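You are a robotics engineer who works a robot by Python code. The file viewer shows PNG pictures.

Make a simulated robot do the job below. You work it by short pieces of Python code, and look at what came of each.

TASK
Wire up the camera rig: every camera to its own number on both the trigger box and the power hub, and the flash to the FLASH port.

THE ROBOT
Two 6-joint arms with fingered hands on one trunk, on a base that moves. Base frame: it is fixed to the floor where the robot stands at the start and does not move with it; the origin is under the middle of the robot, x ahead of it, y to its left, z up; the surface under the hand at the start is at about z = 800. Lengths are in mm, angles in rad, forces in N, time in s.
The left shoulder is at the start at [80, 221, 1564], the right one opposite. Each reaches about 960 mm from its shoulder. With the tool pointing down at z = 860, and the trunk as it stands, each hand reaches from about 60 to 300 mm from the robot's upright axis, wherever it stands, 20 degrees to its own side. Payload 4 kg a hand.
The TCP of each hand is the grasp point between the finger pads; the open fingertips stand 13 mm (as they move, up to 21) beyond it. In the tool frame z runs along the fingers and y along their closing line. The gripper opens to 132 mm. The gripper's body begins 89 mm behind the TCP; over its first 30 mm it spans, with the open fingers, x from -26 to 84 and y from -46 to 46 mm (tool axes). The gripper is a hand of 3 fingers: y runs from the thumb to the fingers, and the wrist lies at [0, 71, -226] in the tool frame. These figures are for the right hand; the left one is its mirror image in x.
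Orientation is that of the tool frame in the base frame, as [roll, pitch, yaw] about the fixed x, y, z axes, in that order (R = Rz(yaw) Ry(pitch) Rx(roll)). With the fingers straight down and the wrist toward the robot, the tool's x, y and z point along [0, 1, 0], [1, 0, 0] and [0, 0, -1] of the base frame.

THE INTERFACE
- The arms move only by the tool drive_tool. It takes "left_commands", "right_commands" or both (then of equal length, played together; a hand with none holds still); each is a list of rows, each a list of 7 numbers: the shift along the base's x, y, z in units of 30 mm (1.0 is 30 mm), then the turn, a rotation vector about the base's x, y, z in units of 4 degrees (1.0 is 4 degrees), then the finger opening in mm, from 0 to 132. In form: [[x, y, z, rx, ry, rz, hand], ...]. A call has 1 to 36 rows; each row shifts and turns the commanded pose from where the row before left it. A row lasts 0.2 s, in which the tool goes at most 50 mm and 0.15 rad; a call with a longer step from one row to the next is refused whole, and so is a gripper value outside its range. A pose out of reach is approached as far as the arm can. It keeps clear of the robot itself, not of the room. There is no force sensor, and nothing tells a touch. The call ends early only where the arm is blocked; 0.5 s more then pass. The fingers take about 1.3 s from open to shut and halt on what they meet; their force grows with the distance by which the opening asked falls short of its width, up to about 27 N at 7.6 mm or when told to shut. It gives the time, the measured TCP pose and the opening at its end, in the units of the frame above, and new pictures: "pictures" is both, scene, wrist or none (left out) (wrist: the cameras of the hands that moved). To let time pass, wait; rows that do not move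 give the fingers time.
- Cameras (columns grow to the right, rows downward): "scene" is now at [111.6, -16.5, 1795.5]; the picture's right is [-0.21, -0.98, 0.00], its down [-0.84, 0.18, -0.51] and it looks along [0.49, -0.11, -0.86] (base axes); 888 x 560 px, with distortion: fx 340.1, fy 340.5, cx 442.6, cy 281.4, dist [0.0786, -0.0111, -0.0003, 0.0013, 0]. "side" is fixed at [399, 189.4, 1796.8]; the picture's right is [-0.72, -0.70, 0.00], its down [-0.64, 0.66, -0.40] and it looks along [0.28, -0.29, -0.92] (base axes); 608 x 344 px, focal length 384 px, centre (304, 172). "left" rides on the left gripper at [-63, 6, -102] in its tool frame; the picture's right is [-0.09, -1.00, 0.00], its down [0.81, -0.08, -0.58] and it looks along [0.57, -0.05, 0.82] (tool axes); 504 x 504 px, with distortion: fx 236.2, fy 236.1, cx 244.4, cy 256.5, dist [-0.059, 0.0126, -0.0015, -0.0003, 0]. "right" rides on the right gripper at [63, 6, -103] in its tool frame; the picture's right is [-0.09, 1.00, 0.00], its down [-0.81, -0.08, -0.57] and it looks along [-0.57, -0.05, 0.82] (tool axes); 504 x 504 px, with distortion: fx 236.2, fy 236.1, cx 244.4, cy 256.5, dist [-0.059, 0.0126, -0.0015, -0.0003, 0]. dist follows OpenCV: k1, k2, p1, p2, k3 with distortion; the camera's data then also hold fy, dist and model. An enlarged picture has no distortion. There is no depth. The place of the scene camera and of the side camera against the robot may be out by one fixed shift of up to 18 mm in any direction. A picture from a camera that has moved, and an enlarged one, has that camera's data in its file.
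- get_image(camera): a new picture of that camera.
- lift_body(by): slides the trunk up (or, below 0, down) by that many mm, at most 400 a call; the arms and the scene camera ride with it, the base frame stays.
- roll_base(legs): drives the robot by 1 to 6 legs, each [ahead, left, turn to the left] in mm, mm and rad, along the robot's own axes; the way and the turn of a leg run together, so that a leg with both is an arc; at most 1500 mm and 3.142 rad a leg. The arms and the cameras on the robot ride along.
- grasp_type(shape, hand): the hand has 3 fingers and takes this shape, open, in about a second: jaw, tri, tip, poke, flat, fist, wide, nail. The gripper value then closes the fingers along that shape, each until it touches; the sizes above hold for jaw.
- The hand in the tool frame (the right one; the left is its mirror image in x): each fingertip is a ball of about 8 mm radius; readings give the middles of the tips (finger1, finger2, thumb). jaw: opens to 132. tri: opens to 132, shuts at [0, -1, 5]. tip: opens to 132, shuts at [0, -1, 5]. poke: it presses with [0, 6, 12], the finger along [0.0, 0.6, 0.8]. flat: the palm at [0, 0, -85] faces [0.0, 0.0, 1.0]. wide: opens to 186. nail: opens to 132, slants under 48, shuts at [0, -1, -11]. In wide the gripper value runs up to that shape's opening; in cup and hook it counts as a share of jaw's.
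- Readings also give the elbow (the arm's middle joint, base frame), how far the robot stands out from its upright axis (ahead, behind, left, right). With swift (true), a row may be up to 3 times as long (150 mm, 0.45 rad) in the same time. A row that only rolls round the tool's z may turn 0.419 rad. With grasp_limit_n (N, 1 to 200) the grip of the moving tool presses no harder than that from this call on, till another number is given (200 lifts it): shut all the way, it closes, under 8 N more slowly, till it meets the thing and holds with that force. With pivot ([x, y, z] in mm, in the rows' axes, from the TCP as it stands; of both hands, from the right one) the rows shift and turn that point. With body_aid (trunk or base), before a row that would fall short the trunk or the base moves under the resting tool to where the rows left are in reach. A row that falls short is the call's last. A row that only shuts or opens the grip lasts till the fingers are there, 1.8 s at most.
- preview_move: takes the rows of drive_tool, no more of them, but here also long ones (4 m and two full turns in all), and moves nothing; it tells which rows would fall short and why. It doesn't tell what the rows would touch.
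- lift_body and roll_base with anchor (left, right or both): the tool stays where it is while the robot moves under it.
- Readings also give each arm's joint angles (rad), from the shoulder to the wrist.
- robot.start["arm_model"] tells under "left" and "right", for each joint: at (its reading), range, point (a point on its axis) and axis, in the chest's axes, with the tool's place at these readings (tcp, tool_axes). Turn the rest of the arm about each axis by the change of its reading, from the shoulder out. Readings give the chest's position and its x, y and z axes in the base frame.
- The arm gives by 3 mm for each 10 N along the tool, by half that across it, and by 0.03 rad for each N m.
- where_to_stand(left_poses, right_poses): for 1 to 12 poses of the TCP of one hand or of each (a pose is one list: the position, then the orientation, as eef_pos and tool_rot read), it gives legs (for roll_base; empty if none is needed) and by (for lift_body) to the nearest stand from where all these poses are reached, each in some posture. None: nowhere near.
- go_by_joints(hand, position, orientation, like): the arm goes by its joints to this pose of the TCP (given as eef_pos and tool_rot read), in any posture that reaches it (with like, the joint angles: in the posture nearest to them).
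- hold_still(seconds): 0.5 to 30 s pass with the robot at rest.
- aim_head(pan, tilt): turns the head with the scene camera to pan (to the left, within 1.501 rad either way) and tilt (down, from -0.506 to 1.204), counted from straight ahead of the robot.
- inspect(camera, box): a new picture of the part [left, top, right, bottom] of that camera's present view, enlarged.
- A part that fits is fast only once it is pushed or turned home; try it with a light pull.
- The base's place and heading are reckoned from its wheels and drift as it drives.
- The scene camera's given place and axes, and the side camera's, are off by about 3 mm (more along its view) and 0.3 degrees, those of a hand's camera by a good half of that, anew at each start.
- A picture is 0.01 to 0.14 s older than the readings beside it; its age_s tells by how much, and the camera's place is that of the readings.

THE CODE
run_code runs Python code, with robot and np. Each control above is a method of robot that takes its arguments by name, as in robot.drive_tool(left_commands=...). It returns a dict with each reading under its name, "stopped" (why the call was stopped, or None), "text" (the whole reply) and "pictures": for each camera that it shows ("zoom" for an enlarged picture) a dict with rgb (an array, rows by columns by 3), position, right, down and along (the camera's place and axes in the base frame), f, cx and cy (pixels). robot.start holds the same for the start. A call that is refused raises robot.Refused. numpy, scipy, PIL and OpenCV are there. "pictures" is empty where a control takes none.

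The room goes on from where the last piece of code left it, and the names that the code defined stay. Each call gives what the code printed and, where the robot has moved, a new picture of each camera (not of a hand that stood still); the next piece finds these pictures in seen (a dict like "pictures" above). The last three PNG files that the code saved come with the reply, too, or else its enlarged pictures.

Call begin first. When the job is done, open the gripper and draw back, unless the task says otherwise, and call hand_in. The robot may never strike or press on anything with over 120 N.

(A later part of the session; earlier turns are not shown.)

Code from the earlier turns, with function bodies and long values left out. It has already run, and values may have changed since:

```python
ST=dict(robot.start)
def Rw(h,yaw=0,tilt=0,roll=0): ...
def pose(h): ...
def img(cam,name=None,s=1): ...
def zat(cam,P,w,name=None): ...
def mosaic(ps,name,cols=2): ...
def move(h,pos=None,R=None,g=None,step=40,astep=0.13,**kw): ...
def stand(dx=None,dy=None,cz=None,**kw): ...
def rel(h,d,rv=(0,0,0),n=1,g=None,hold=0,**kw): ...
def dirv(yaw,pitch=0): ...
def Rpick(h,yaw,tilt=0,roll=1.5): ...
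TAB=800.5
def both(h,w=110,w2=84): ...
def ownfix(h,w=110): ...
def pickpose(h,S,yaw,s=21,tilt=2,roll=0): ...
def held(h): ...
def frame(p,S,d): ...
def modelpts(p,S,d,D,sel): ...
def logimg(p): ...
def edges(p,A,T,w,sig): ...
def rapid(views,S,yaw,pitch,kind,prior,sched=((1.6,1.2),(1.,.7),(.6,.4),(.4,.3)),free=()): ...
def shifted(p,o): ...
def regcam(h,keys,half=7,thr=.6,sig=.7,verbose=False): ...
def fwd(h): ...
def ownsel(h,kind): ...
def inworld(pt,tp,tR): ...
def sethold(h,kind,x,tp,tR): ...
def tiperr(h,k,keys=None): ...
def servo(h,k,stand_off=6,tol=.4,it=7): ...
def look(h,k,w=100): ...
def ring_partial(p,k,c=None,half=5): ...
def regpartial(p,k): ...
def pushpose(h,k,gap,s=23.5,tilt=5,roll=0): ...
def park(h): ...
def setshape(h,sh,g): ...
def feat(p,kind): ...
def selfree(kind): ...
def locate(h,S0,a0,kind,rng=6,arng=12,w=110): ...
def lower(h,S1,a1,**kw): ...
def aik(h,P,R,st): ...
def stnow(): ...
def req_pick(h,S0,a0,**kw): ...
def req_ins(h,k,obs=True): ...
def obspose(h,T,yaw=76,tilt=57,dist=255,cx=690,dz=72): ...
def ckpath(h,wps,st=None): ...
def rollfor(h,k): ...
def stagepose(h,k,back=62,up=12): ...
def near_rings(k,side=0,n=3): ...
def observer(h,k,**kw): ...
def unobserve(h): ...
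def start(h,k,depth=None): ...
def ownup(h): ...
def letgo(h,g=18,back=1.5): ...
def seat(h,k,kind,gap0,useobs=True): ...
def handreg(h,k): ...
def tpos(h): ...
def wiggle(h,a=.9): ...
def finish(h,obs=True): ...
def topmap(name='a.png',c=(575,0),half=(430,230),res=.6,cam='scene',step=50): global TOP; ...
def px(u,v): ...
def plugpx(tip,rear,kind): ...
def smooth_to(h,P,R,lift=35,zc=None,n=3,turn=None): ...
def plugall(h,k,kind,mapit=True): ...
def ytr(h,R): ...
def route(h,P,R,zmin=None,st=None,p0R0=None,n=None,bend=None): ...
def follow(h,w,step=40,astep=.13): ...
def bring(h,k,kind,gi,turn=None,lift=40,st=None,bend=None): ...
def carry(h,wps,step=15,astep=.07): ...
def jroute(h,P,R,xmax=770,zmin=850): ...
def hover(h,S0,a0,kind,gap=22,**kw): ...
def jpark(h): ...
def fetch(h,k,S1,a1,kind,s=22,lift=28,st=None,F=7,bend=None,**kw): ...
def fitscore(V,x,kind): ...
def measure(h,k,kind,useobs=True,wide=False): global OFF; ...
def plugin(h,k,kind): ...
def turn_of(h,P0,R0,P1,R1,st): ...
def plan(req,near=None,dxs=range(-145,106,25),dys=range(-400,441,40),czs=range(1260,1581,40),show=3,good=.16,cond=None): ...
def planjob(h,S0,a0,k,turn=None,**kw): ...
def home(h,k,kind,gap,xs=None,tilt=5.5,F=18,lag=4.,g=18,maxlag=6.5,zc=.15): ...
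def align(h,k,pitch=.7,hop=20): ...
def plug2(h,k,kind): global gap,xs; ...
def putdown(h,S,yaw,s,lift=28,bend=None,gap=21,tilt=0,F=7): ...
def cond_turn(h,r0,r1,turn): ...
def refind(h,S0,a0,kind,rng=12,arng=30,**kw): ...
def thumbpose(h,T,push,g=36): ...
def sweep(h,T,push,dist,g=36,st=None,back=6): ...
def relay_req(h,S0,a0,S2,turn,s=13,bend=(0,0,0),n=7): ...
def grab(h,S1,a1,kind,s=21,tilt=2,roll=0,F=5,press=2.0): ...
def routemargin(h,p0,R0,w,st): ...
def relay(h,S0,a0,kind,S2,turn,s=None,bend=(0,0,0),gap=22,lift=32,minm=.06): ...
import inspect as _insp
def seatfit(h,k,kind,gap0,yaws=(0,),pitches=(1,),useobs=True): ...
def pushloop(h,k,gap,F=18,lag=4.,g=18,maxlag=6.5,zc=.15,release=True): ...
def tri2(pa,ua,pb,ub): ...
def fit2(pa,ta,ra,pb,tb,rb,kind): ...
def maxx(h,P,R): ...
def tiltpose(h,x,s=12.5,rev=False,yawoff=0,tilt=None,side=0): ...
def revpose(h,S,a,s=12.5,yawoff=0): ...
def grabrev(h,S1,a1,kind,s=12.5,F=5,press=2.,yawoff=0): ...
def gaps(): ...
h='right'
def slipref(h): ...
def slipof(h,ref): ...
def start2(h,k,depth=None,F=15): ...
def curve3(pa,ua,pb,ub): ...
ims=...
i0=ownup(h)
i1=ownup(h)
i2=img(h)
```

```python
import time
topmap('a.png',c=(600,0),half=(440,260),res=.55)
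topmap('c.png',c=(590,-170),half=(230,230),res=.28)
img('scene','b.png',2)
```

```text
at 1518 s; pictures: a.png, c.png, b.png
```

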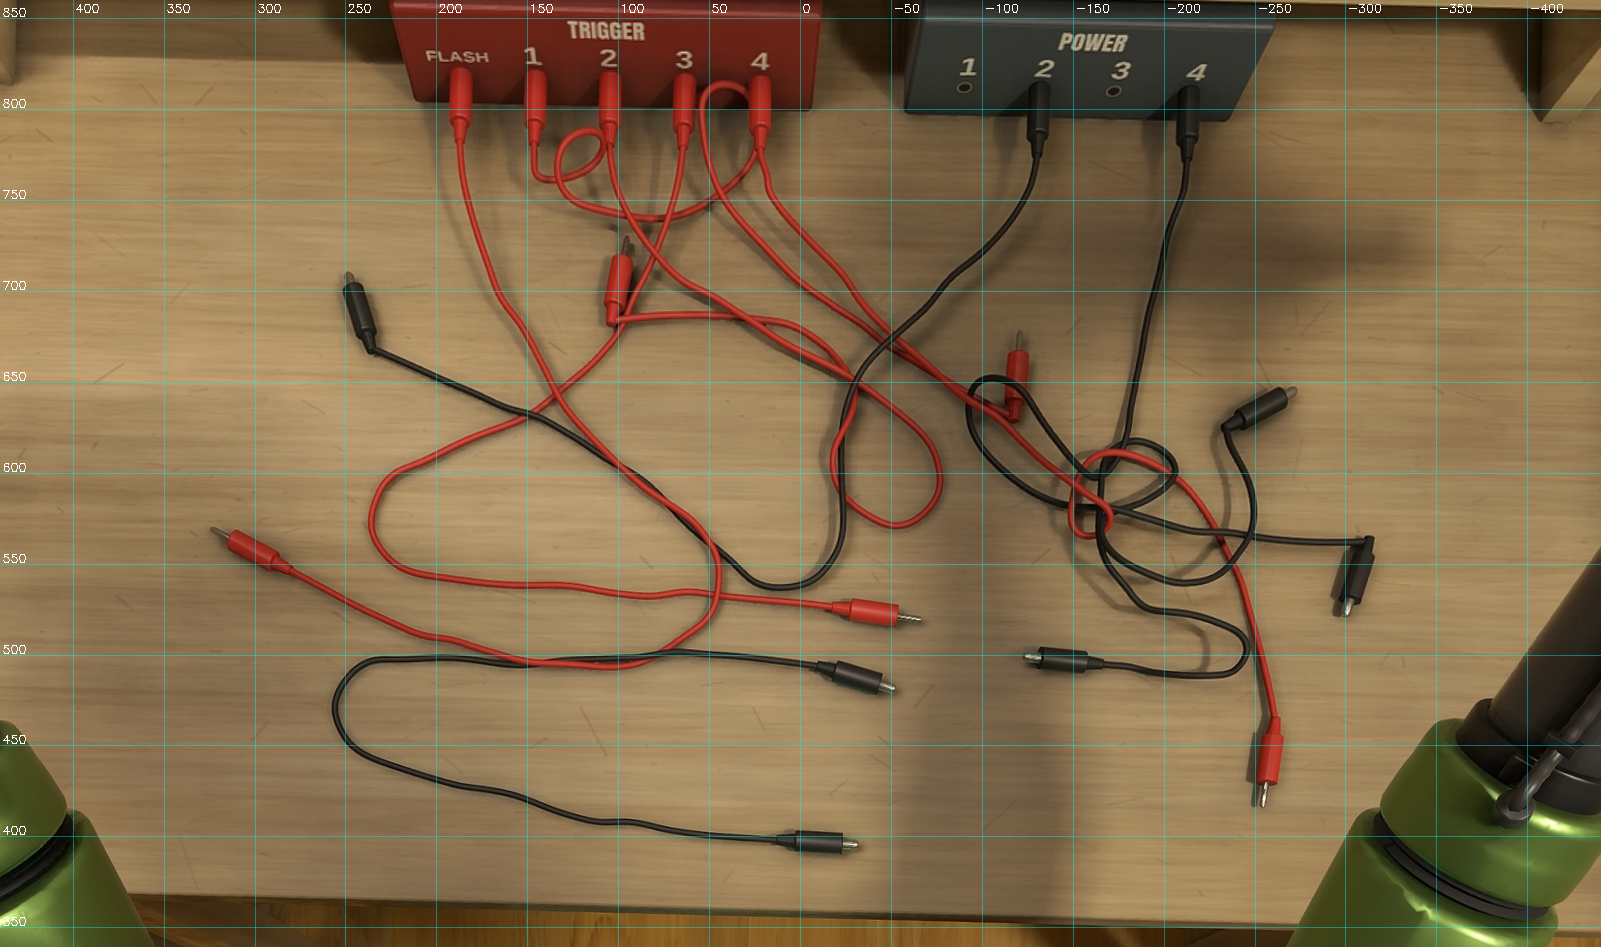

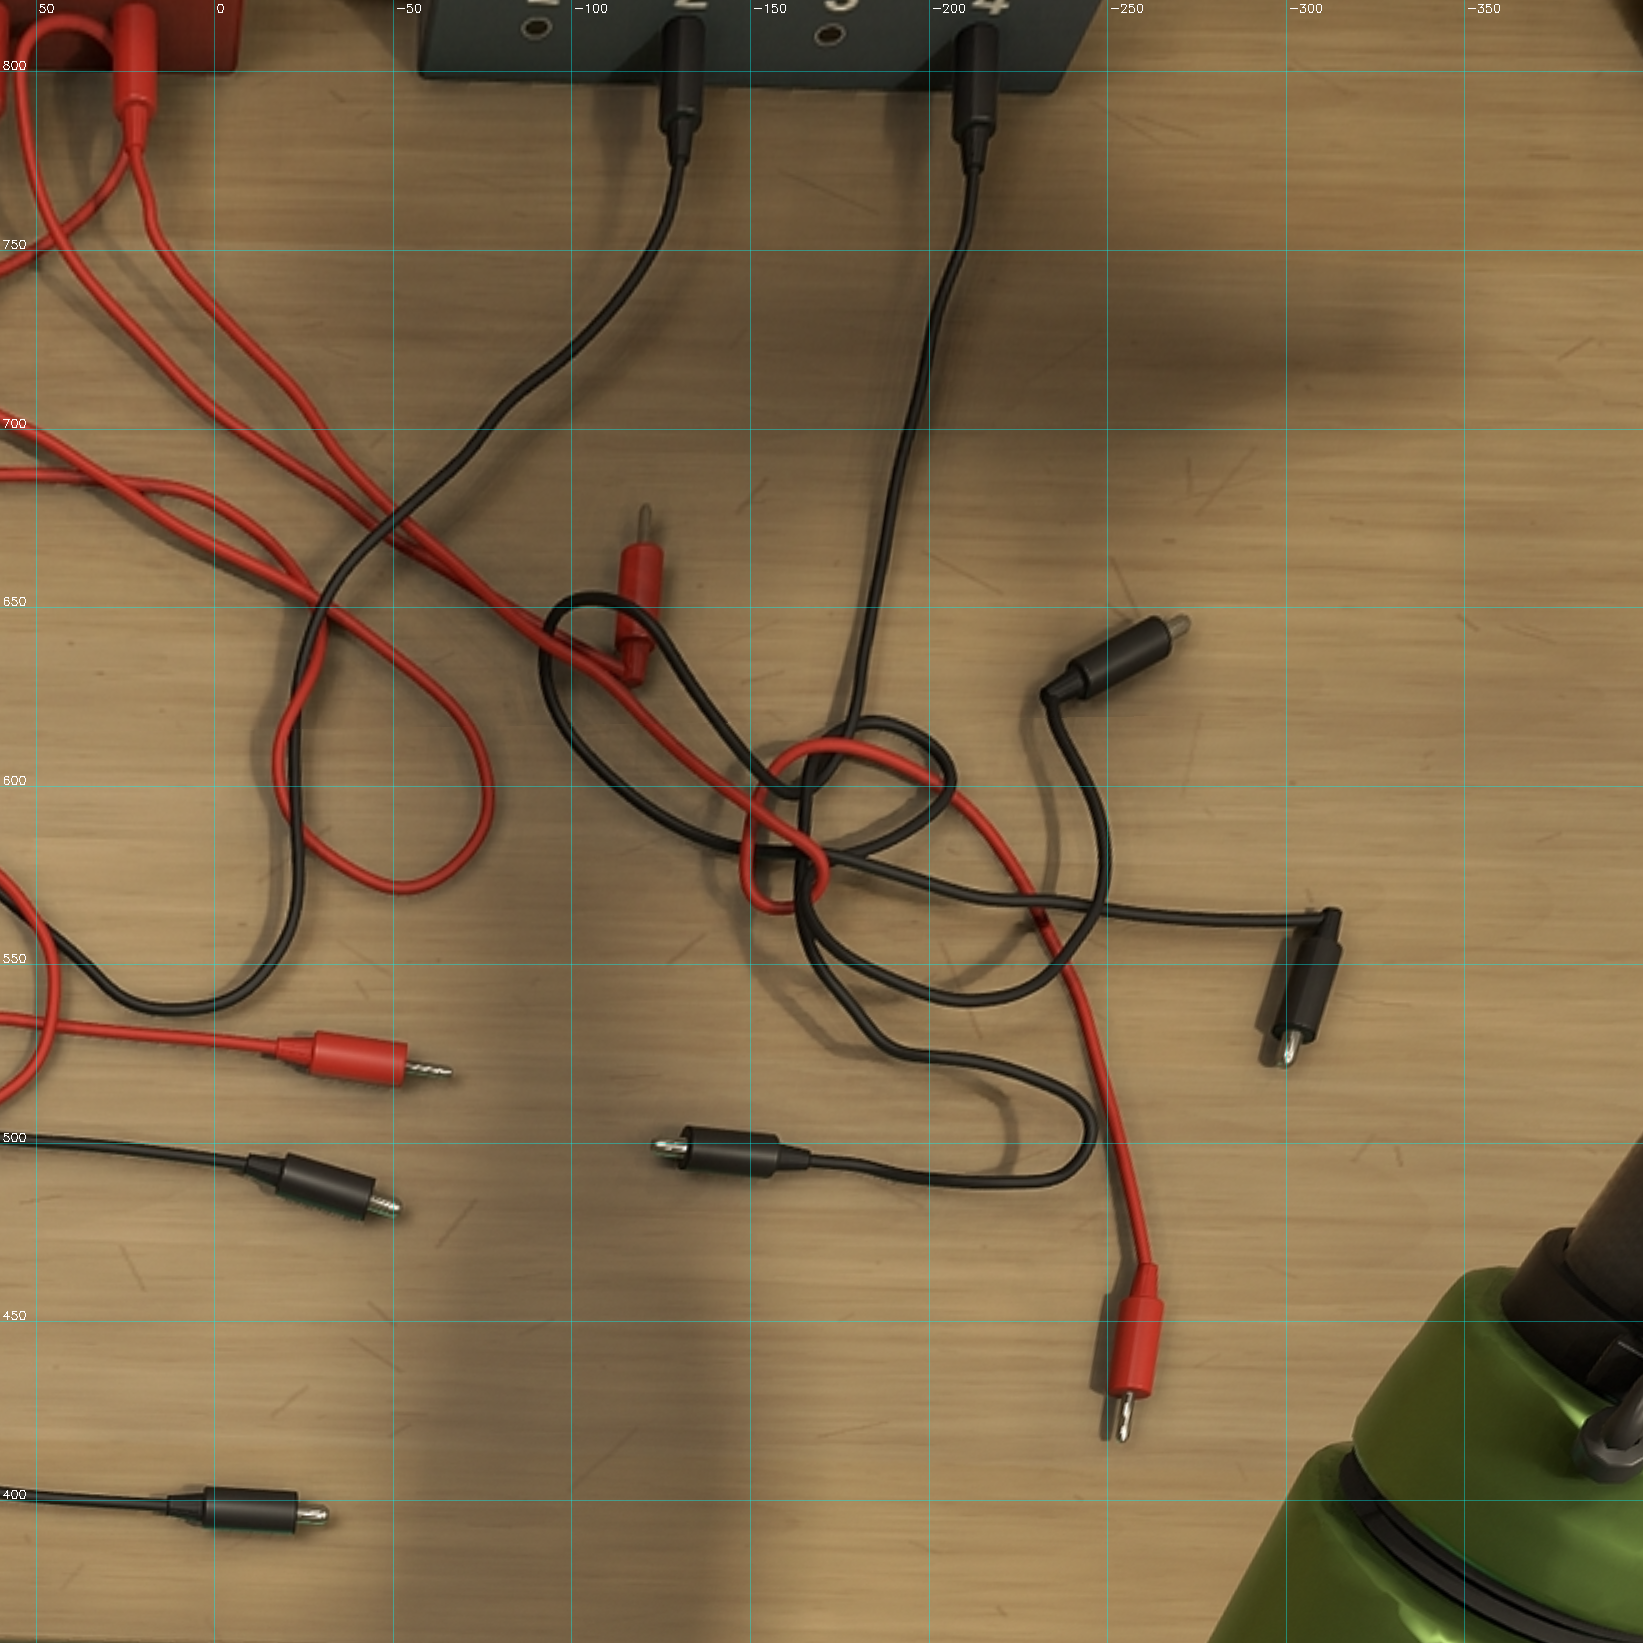

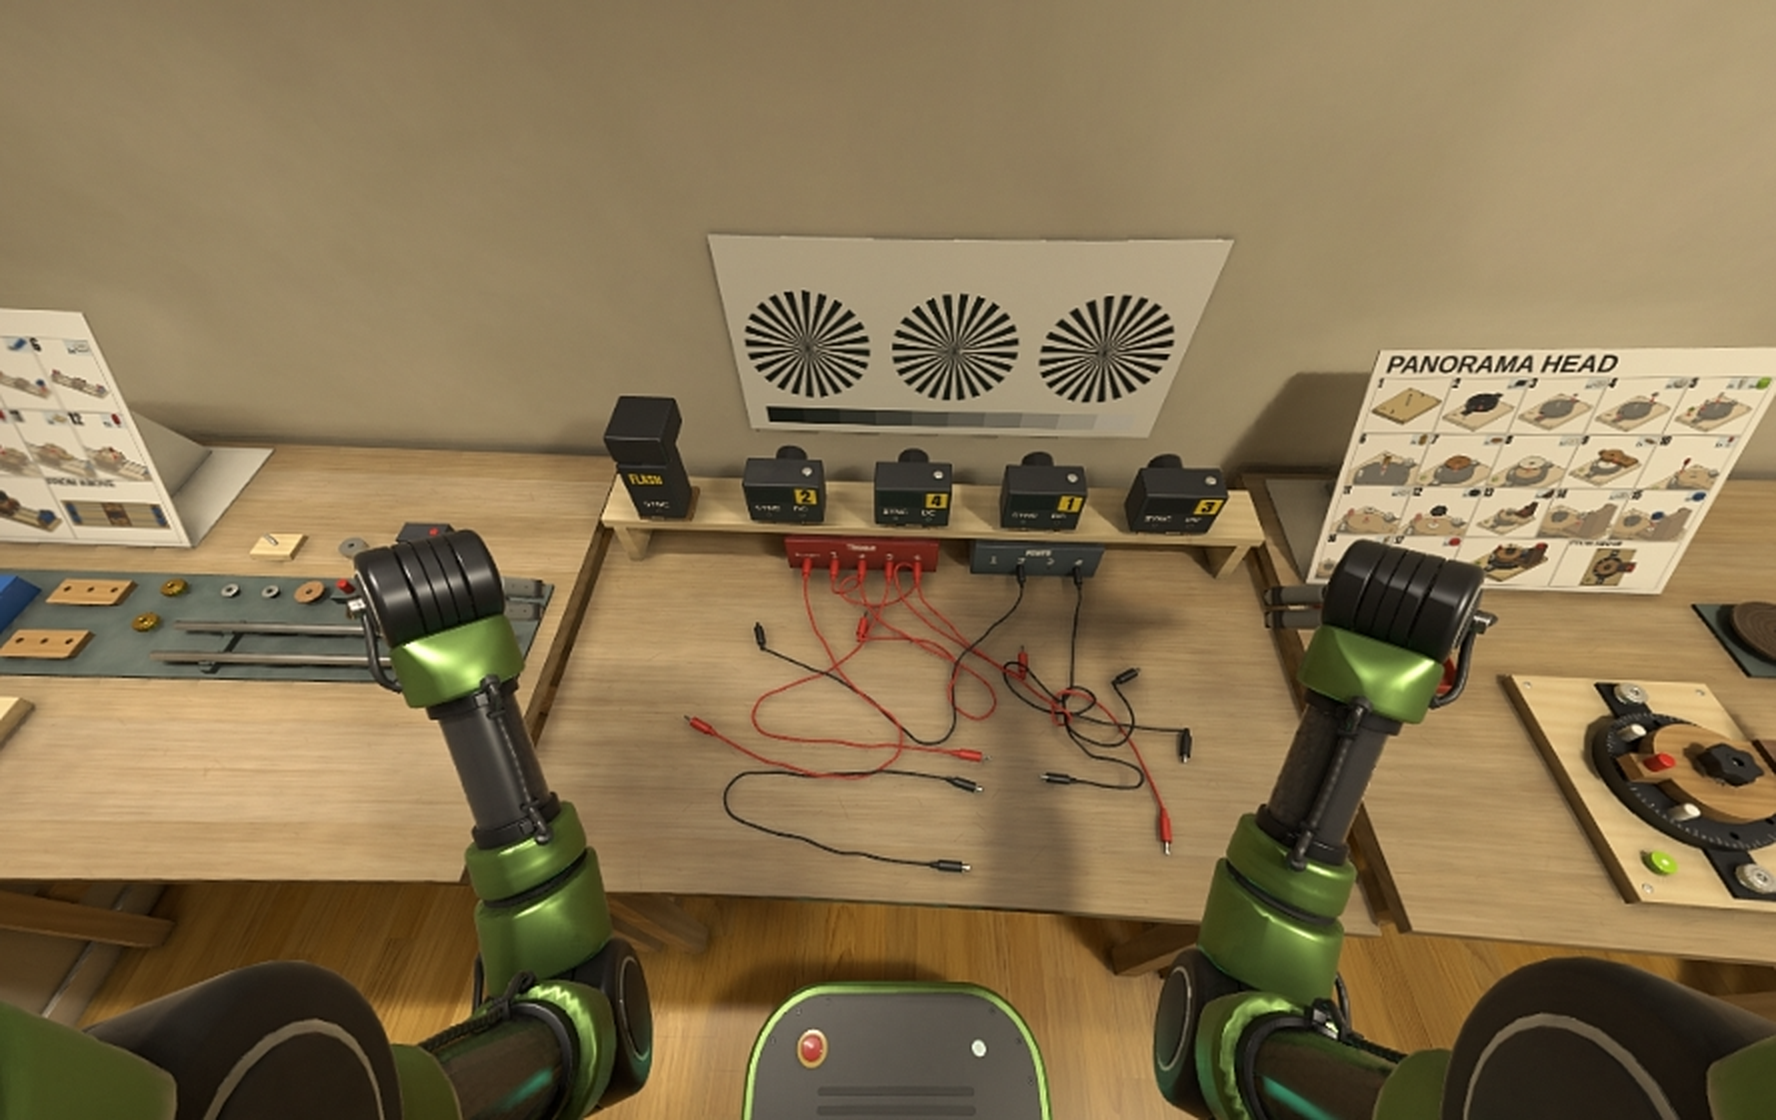

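```python
h='right'; k='p3'; kind='K'
S0,a0=plugpx((652,1147),(810,1160),'K'); print(S0,a0)
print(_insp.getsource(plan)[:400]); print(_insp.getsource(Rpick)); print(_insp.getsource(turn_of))
rp=req_pick(h,S0,a0); ri=req_ins(h,k)
for st in [(100,35,1380),(100,-50,1380),(100,-100,1400),(100,-150,1400),(60,-150,1400),(100,-200,1400)]:
    print(st,[round(aik(*r,st)[0],2) for r in rp+ri],aik(*rp[0],st)[1],turn_of(h,*rp[0][1:],*ri[0][1:],st))
h2='left'; rp=req_pick(h2,S0,a0); ri=req_ins(h2,k)
for st in [(100,-150,1380),(100,-200,1380),(100,-250,1380),(100,-300,1380),(100,-350,1380)]:
    print(st,[round(aik(*r,st)[0],2) for r in rp+ri],aik(*rp[0],st)[1],turn_of(h2,*rp[0][1:],*ri[0][1:],st))
```

```text
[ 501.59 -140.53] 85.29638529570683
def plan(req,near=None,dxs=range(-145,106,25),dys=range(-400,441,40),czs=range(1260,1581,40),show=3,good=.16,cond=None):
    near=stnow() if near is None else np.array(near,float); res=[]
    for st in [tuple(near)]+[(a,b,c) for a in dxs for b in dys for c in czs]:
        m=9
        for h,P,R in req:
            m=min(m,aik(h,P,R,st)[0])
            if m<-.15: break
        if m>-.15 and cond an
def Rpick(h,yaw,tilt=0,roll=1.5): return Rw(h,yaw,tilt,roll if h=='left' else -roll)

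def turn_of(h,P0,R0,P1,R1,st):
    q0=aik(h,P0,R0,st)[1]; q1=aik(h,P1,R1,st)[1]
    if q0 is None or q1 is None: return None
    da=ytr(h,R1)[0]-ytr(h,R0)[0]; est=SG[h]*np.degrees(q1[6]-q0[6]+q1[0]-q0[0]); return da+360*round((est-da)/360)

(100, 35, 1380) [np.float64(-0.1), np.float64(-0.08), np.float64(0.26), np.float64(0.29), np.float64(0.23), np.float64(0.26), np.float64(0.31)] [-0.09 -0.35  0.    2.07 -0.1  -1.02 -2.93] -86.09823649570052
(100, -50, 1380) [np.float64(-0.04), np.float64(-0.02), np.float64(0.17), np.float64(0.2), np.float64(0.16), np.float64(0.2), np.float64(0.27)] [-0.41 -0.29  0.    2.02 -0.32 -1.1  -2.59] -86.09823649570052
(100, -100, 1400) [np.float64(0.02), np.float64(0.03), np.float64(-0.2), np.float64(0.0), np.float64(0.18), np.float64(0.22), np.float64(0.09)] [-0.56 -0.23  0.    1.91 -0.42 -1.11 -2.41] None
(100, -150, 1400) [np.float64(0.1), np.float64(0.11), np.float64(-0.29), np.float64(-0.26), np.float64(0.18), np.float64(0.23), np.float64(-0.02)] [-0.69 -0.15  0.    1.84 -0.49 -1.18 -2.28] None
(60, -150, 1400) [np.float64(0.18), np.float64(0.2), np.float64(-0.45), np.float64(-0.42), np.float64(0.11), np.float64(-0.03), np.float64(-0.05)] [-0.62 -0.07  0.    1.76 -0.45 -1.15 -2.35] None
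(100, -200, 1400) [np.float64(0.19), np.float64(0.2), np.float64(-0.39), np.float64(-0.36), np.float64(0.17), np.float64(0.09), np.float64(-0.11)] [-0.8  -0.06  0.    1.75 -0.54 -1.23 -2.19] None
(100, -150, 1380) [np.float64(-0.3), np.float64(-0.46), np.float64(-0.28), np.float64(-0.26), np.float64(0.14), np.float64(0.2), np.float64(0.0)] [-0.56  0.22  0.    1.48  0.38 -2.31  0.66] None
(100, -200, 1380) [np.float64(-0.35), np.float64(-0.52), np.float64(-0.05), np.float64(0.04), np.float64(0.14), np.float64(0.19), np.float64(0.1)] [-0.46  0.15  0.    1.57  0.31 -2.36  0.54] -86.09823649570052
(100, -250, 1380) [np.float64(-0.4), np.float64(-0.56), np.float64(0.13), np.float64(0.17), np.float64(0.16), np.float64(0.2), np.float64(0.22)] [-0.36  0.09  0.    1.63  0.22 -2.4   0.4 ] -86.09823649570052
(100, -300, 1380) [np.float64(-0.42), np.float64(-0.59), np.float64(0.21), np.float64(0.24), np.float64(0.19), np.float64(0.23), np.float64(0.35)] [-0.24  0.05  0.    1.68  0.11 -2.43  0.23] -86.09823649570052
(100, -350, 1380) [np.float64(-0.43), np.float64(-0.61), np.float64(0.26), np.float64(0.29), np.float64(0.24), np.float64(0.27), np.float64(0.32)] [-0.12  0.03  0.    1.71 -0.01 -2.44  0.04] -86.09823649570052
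at 1518 s; pictures: none, as the robot has not moved
```

```python
h='right'
rp=req_pick(h,S0,a0); Pm=np.array([590.,-150,TAB+45]); 
st,m=plan(rp+[(h,Pm,Rw(h,30,2))],cond=lambda st:abs(aik(*rp[0],st)[1][6])<2.65,dxs=(60,80,100))
stand(*st); S1,a1,im=hover(h,S0,a0,kind,s=21); mosaic([im,img(h)],'a.png')
```

```text
plan [(0.16, [60, -120, 1540]), (0.17, [60, -120, 1580]), (0.2, [60, -160, 1380])]
base [  61.05 -120.48    0.02] chest [  62.25 -123.49 1537.2 ]
path 0.16 [-0.55 -0.04  0.    1.32 -0.56 -0.75 -2.19]
found [ 503.04 -134.89  806.1 ] 86.0 0.8545454545454545
at 1531 s; pictures: scene, right, left, side, a.png
```

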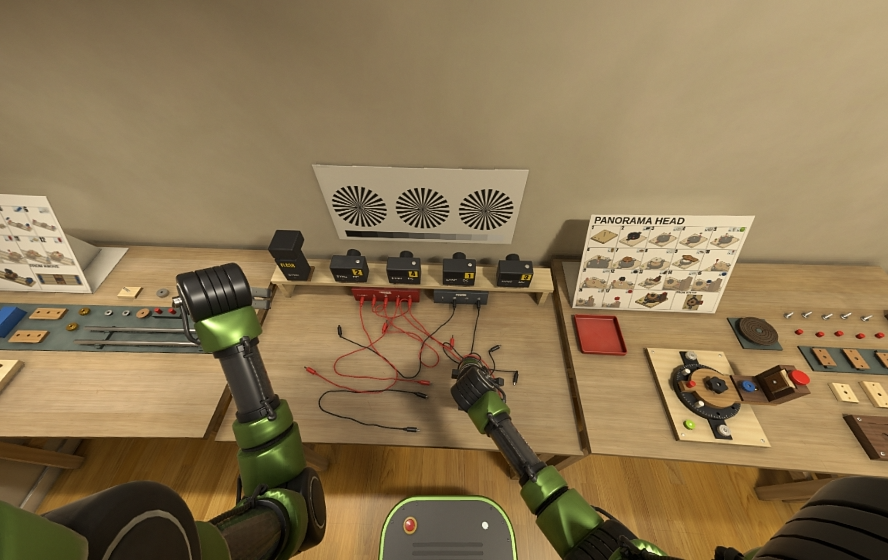

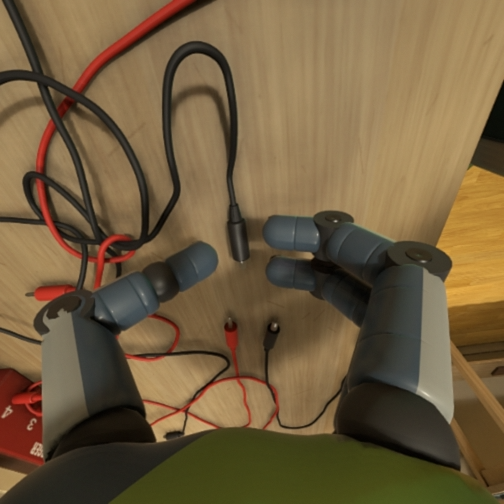

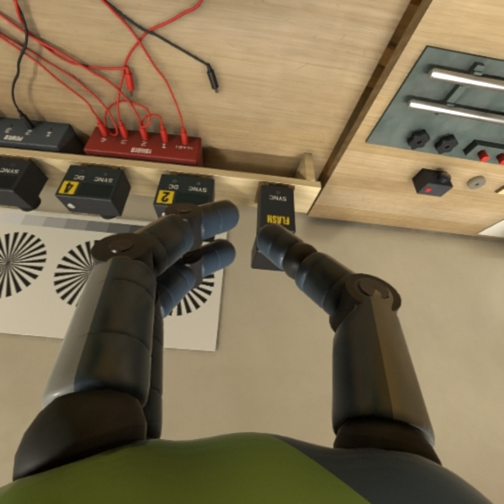

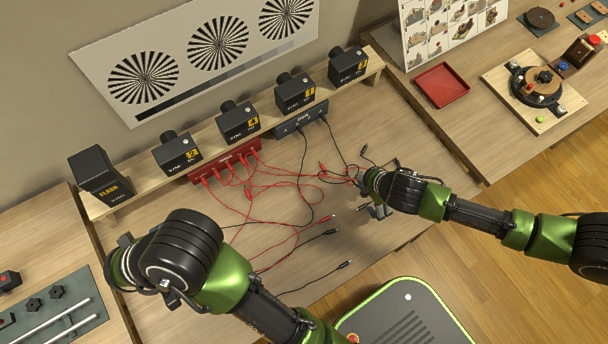

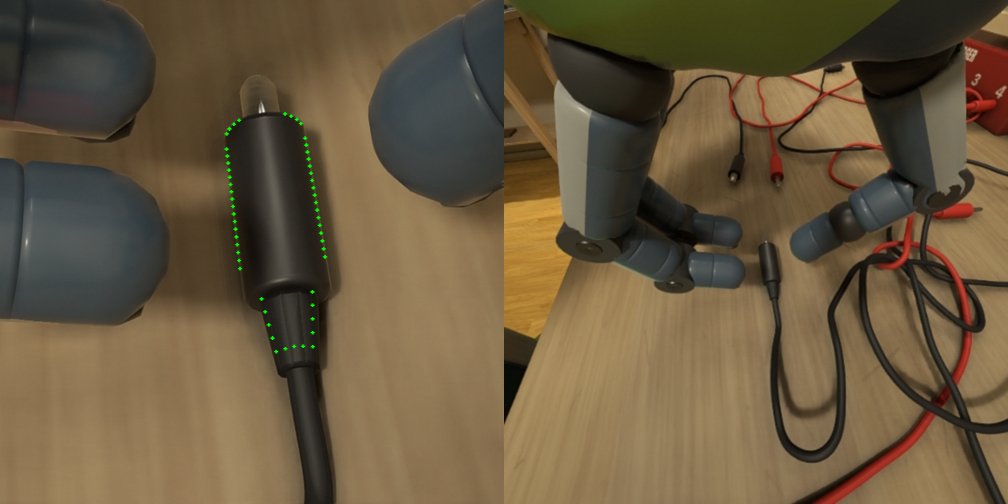

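```python
lower(h,S1,a1,s=20.5); gi=grab(h,S1,a1,kind,s=20.5); mosaic(gi,'a.png',3); print(held(h))
```

```text
grab [ 502.58 -134.3   806.1 ] 86.2 0.87 [ -0.57  -0.08 -13.47]
grab [ 502.26 -134.13  806.1 ] 86.1 0.95 [-0.52  0.92 -4.76]
down [ 501.6  -155.04  797.3 ]
gap 8.3
True
at 1537 s; pictures: scene, right, side, a.png
```

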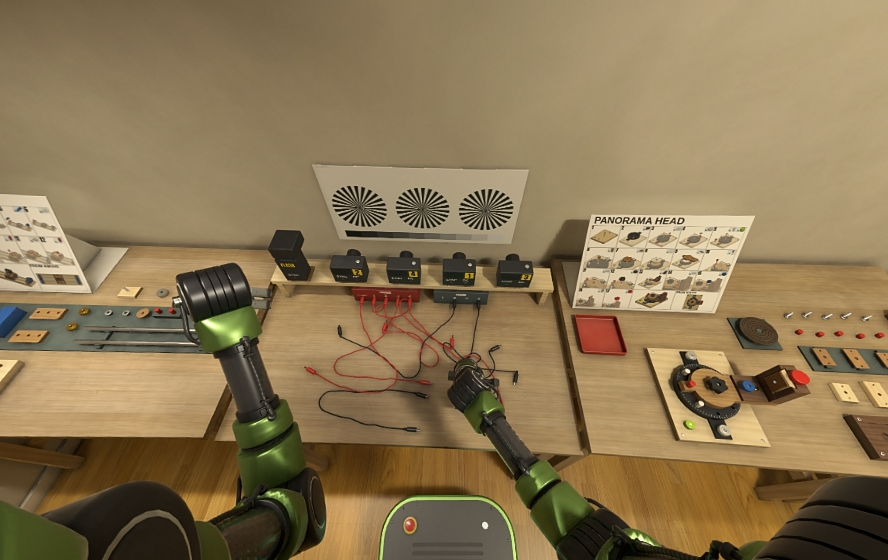

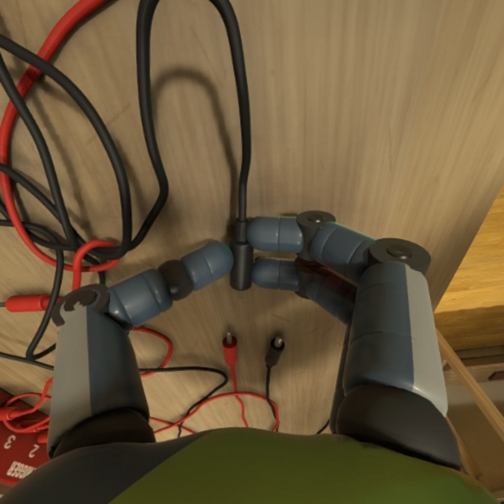

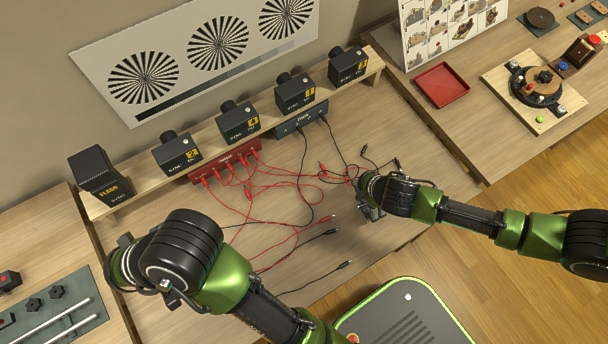

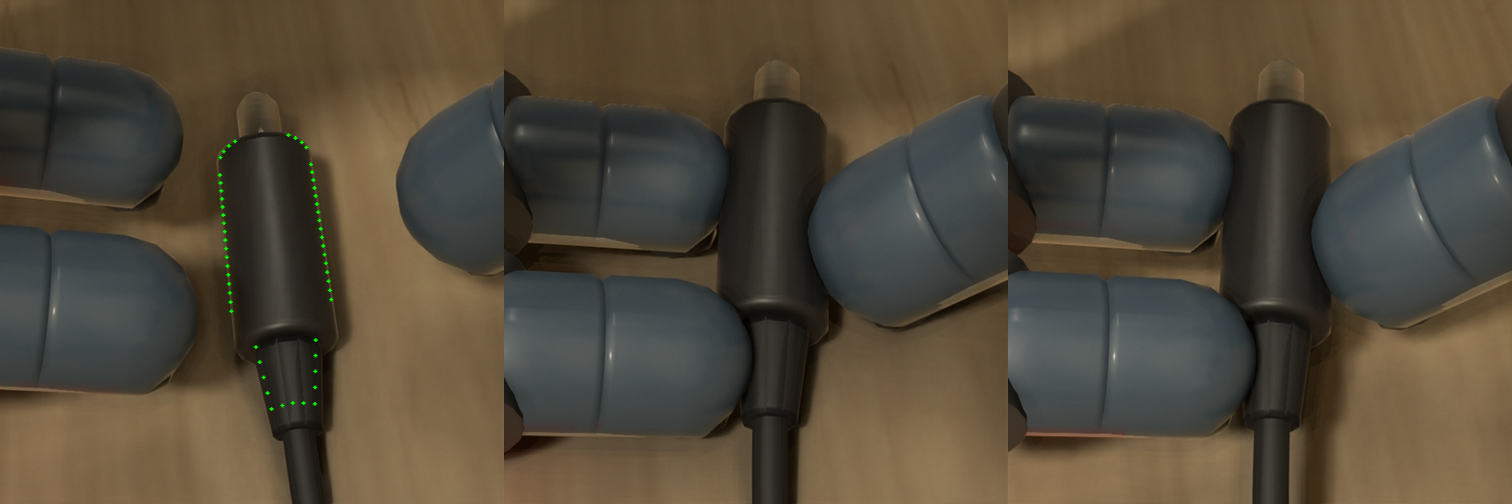

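```python
rel(h,[0,0,0],g=0,grasp_limit_n=7)
p0,R0=pose(h)
w=[(np.array([p0[0],p0[1],TAB+55]),R0),(np.array([560.,-170,TAB+65]),Rw(h,55,2)),(np.array([620.,-170,TAB+62]),Rw(h,20,2))]
print(ckpath(h,w),aik(h,*w[-1],(100,35,1380)))
if carry(h,w):
    stand(100,35,1380,anchor=h); print(pose(h)[0],ST[h+'_finger_gap'])
    mosaic([img(h),ownfix(h)],'a.png')
```

```text
(0.17, array([-0.48,  0.4 ,  0.  ,  0.93, -0.7 , -1.45, -1.3 ])) (np.float64(0.2990757730484579), array([-0.19,  0.12,  0.  ,  1.79, -0.69, -1.71, -1.89]))
carried to [ 618.51 -168.59  863.5 ] 7.5
base [98.63 29.35  0.02] chest [ 102.59   30.87 1379.8 ]
[ 618.79 -172.94  863.4 ] 7.4
at 1550 s; pictures: scene, right, left, side, a.png
```

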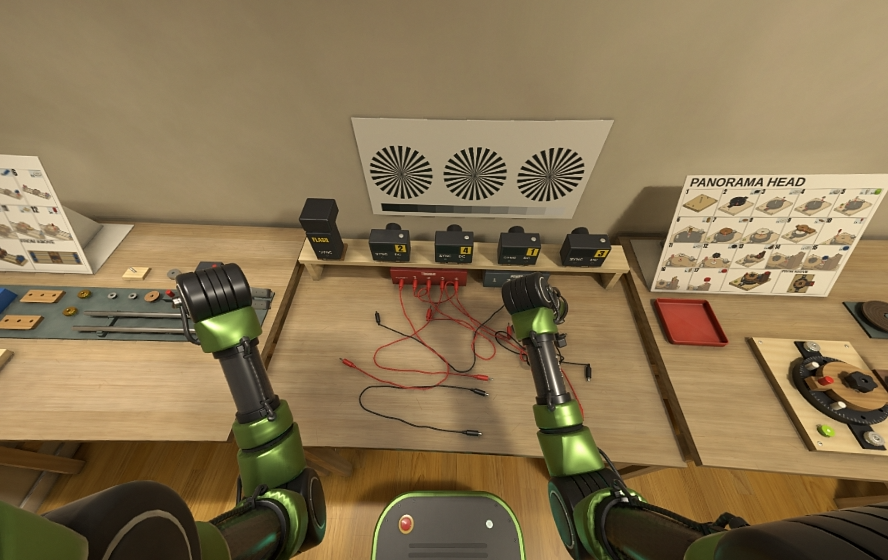

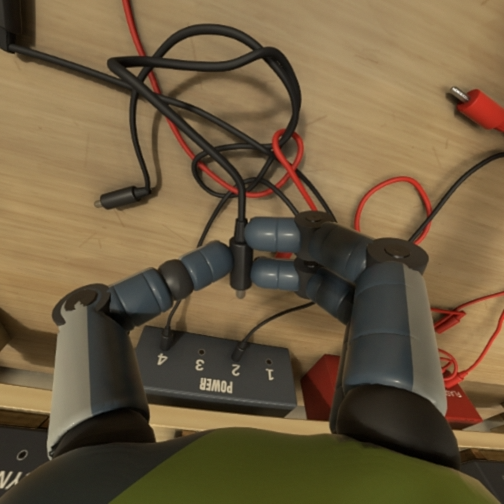

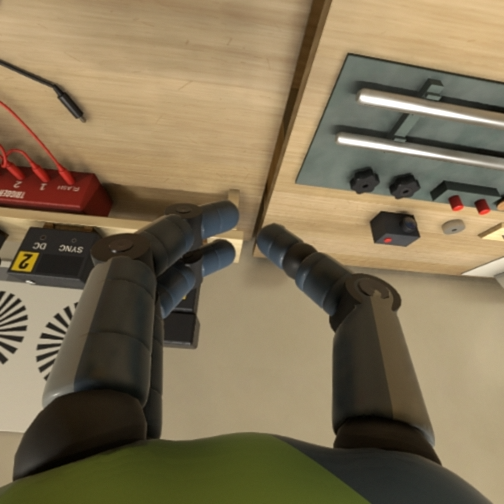

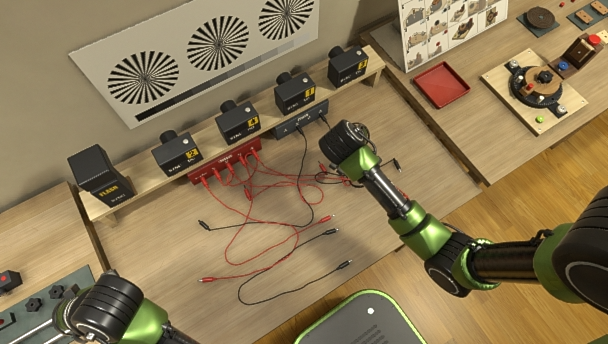

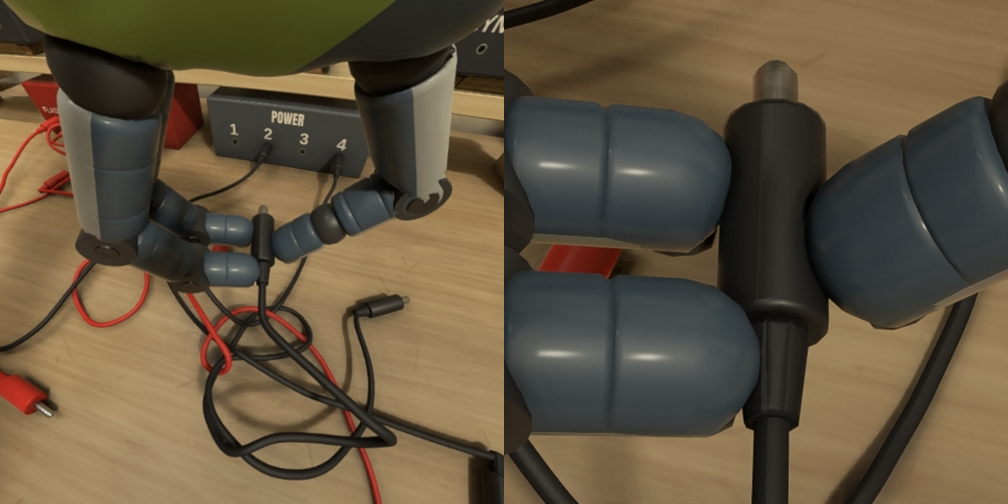

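```python
P,R=stagepose(h,k,up=19); print(P,ytr(h,R))
if carry(h,[(P,R)]):
    observer(h,k); ims=measure(h,k,kind); mosaic([img(h)]+ims,'a.png',3)
```

```text
[ 702.01 -170.32  835.8 ] (np.float64(1.6981488000063103), np.float64(3.0000000000000004), np.float64(6.999999999999997))
carried to [ 701.78 -171.09  835.9 ] 7.4
obs path 0.16
own reg [-4.72 12.01  0.45] ['p3', 'p1']
obs reg [-3.68 10.32 -0.02] ['p3', 'p1']
in hand [-20.88  -3.41  -8.21] [-5.52 11.01] q 0.97 [0.92 0.41] 25
at 1557 s; pictures: scene, right, left, side, a.png
```

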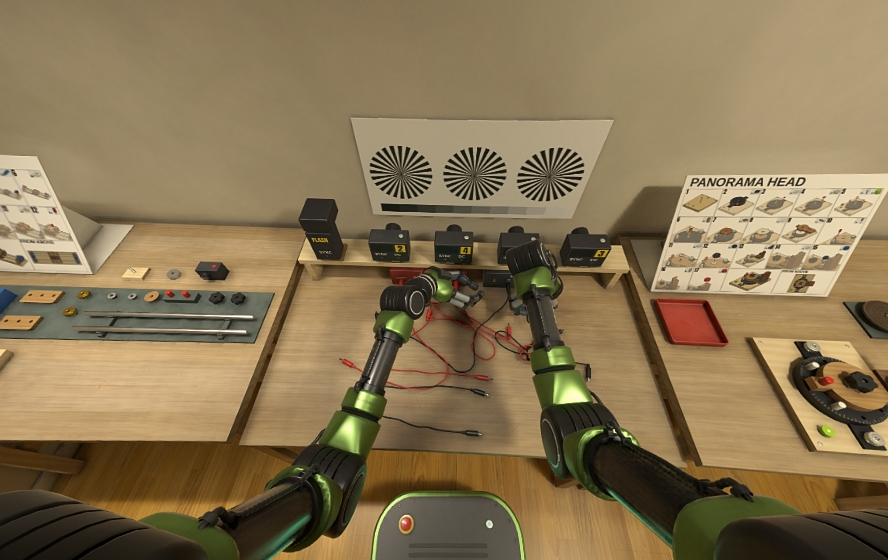

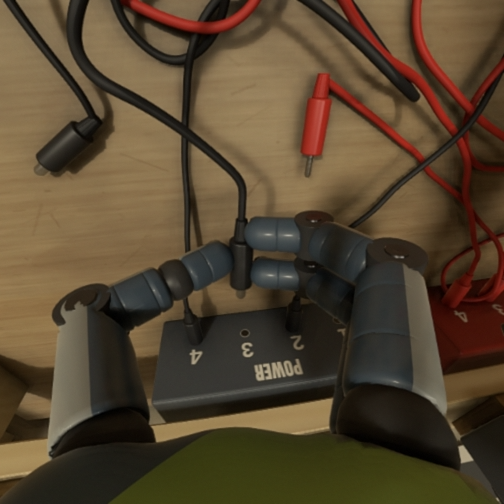

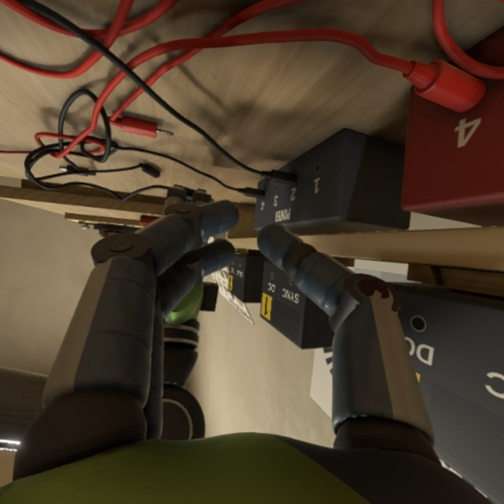

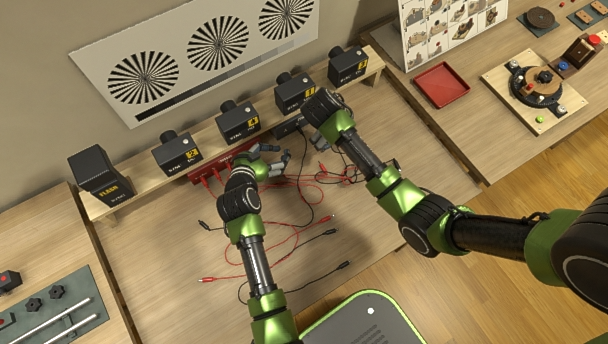

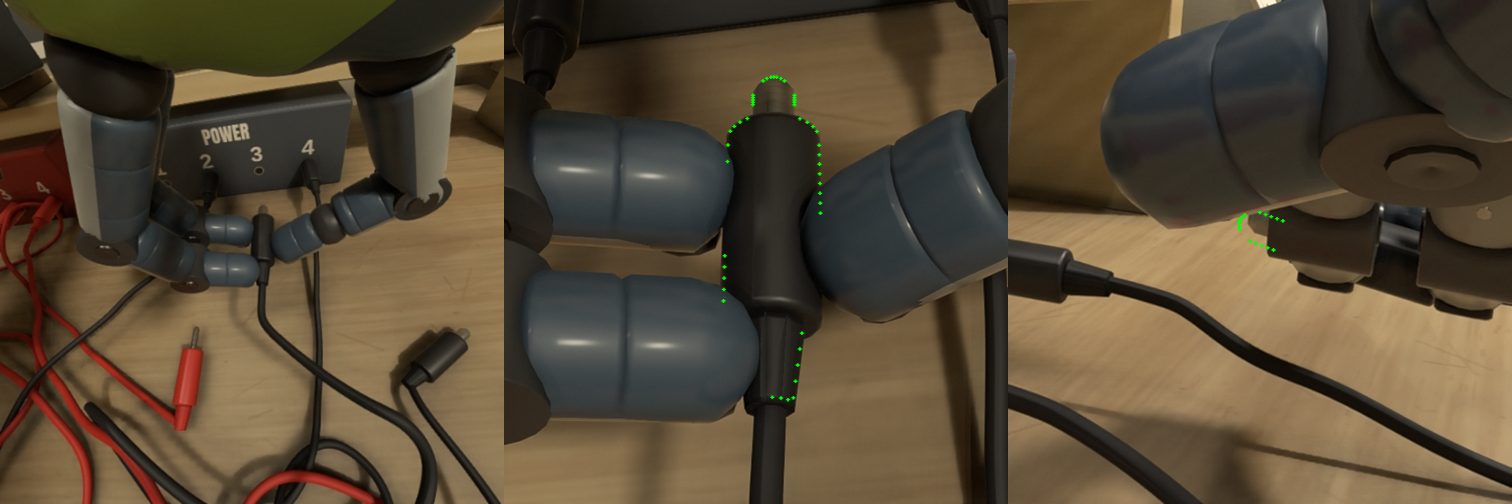

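```python
rel('left',[0,0,22],n=2,hold=3); ims=measure(h,k,kind,wide=True); mosaic([img('left')]+ims,'a.png',3)
```

```text
own reg [-4.77 11.97  0.45] ['p3', 'p1']
obs reg [-3.63 11.56 -0.02] ['p3', 'p1']
in hand [-20.8  -3.4  -8.1] [-5.83 12.77] q 0.91 [0.93 0.33] 25
at 1558 s; pictures: scene, left, side, a.png
```

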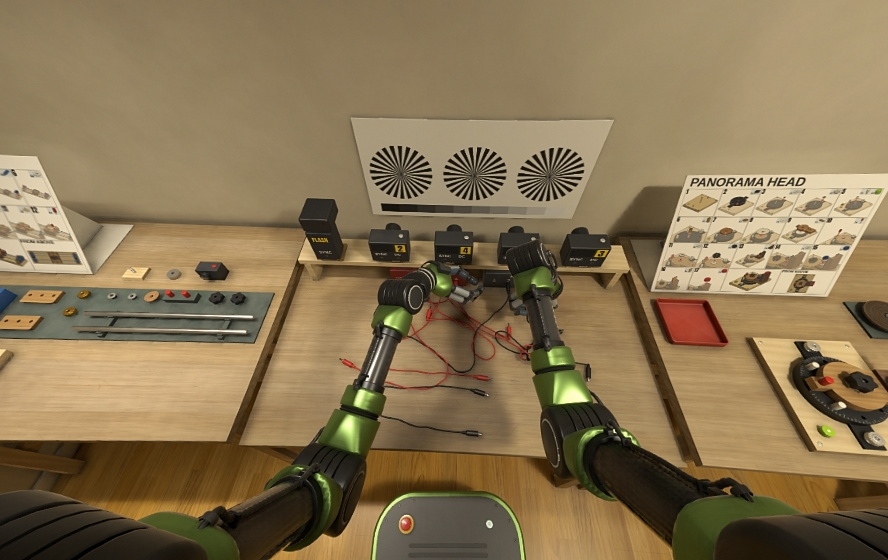

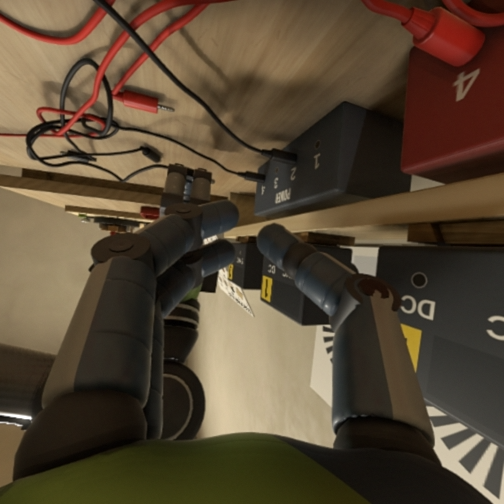

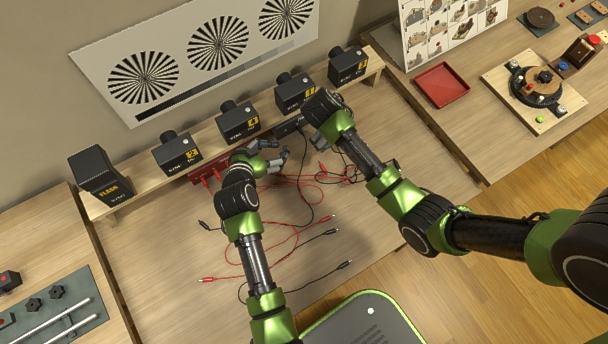

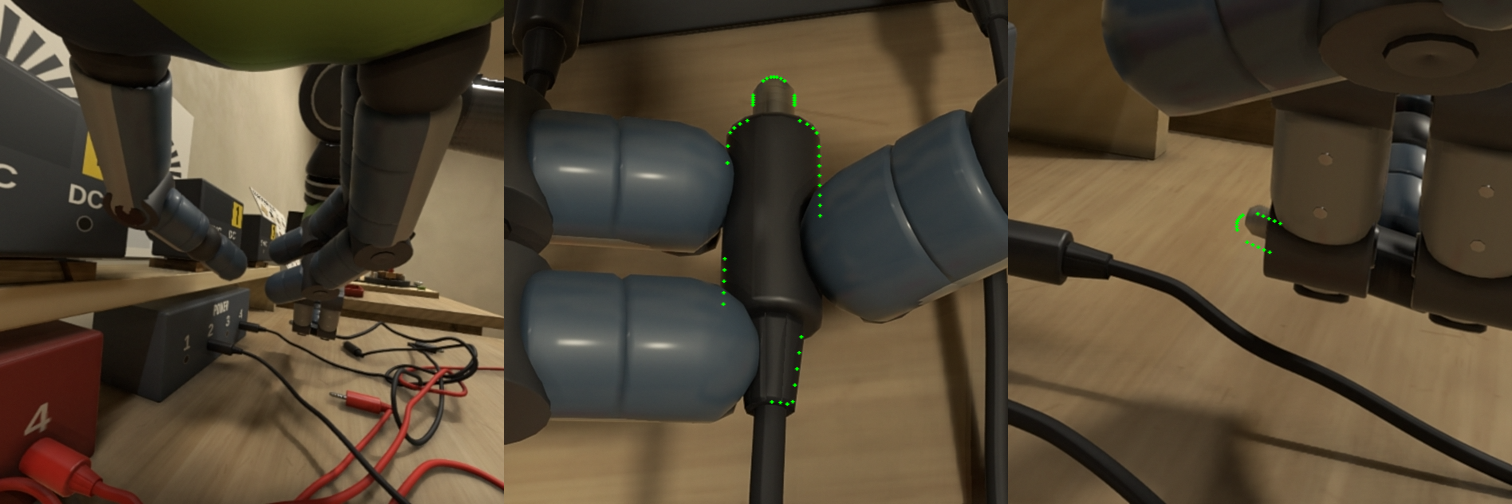

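```python
rel(h,[-8,0,0],[0,0,18],n=5,hold=3); ims=measure(h,k,kind,wide=True); mosaic(ims,'a.png',2); print(ST[h+'_finger_gap'])
```

```text
own reg [-4.72 11.37  0.47] ['p3', 'p1']
obs reg [-4.34 11.79 -0.17] ['p1']
in hand [-21.1   -3.5   -7.88] [11.72 13.96] q 0.88 [0.91 0.33] 25
7.2
at 1560 s; pictures: scene, right, side, a.png
```

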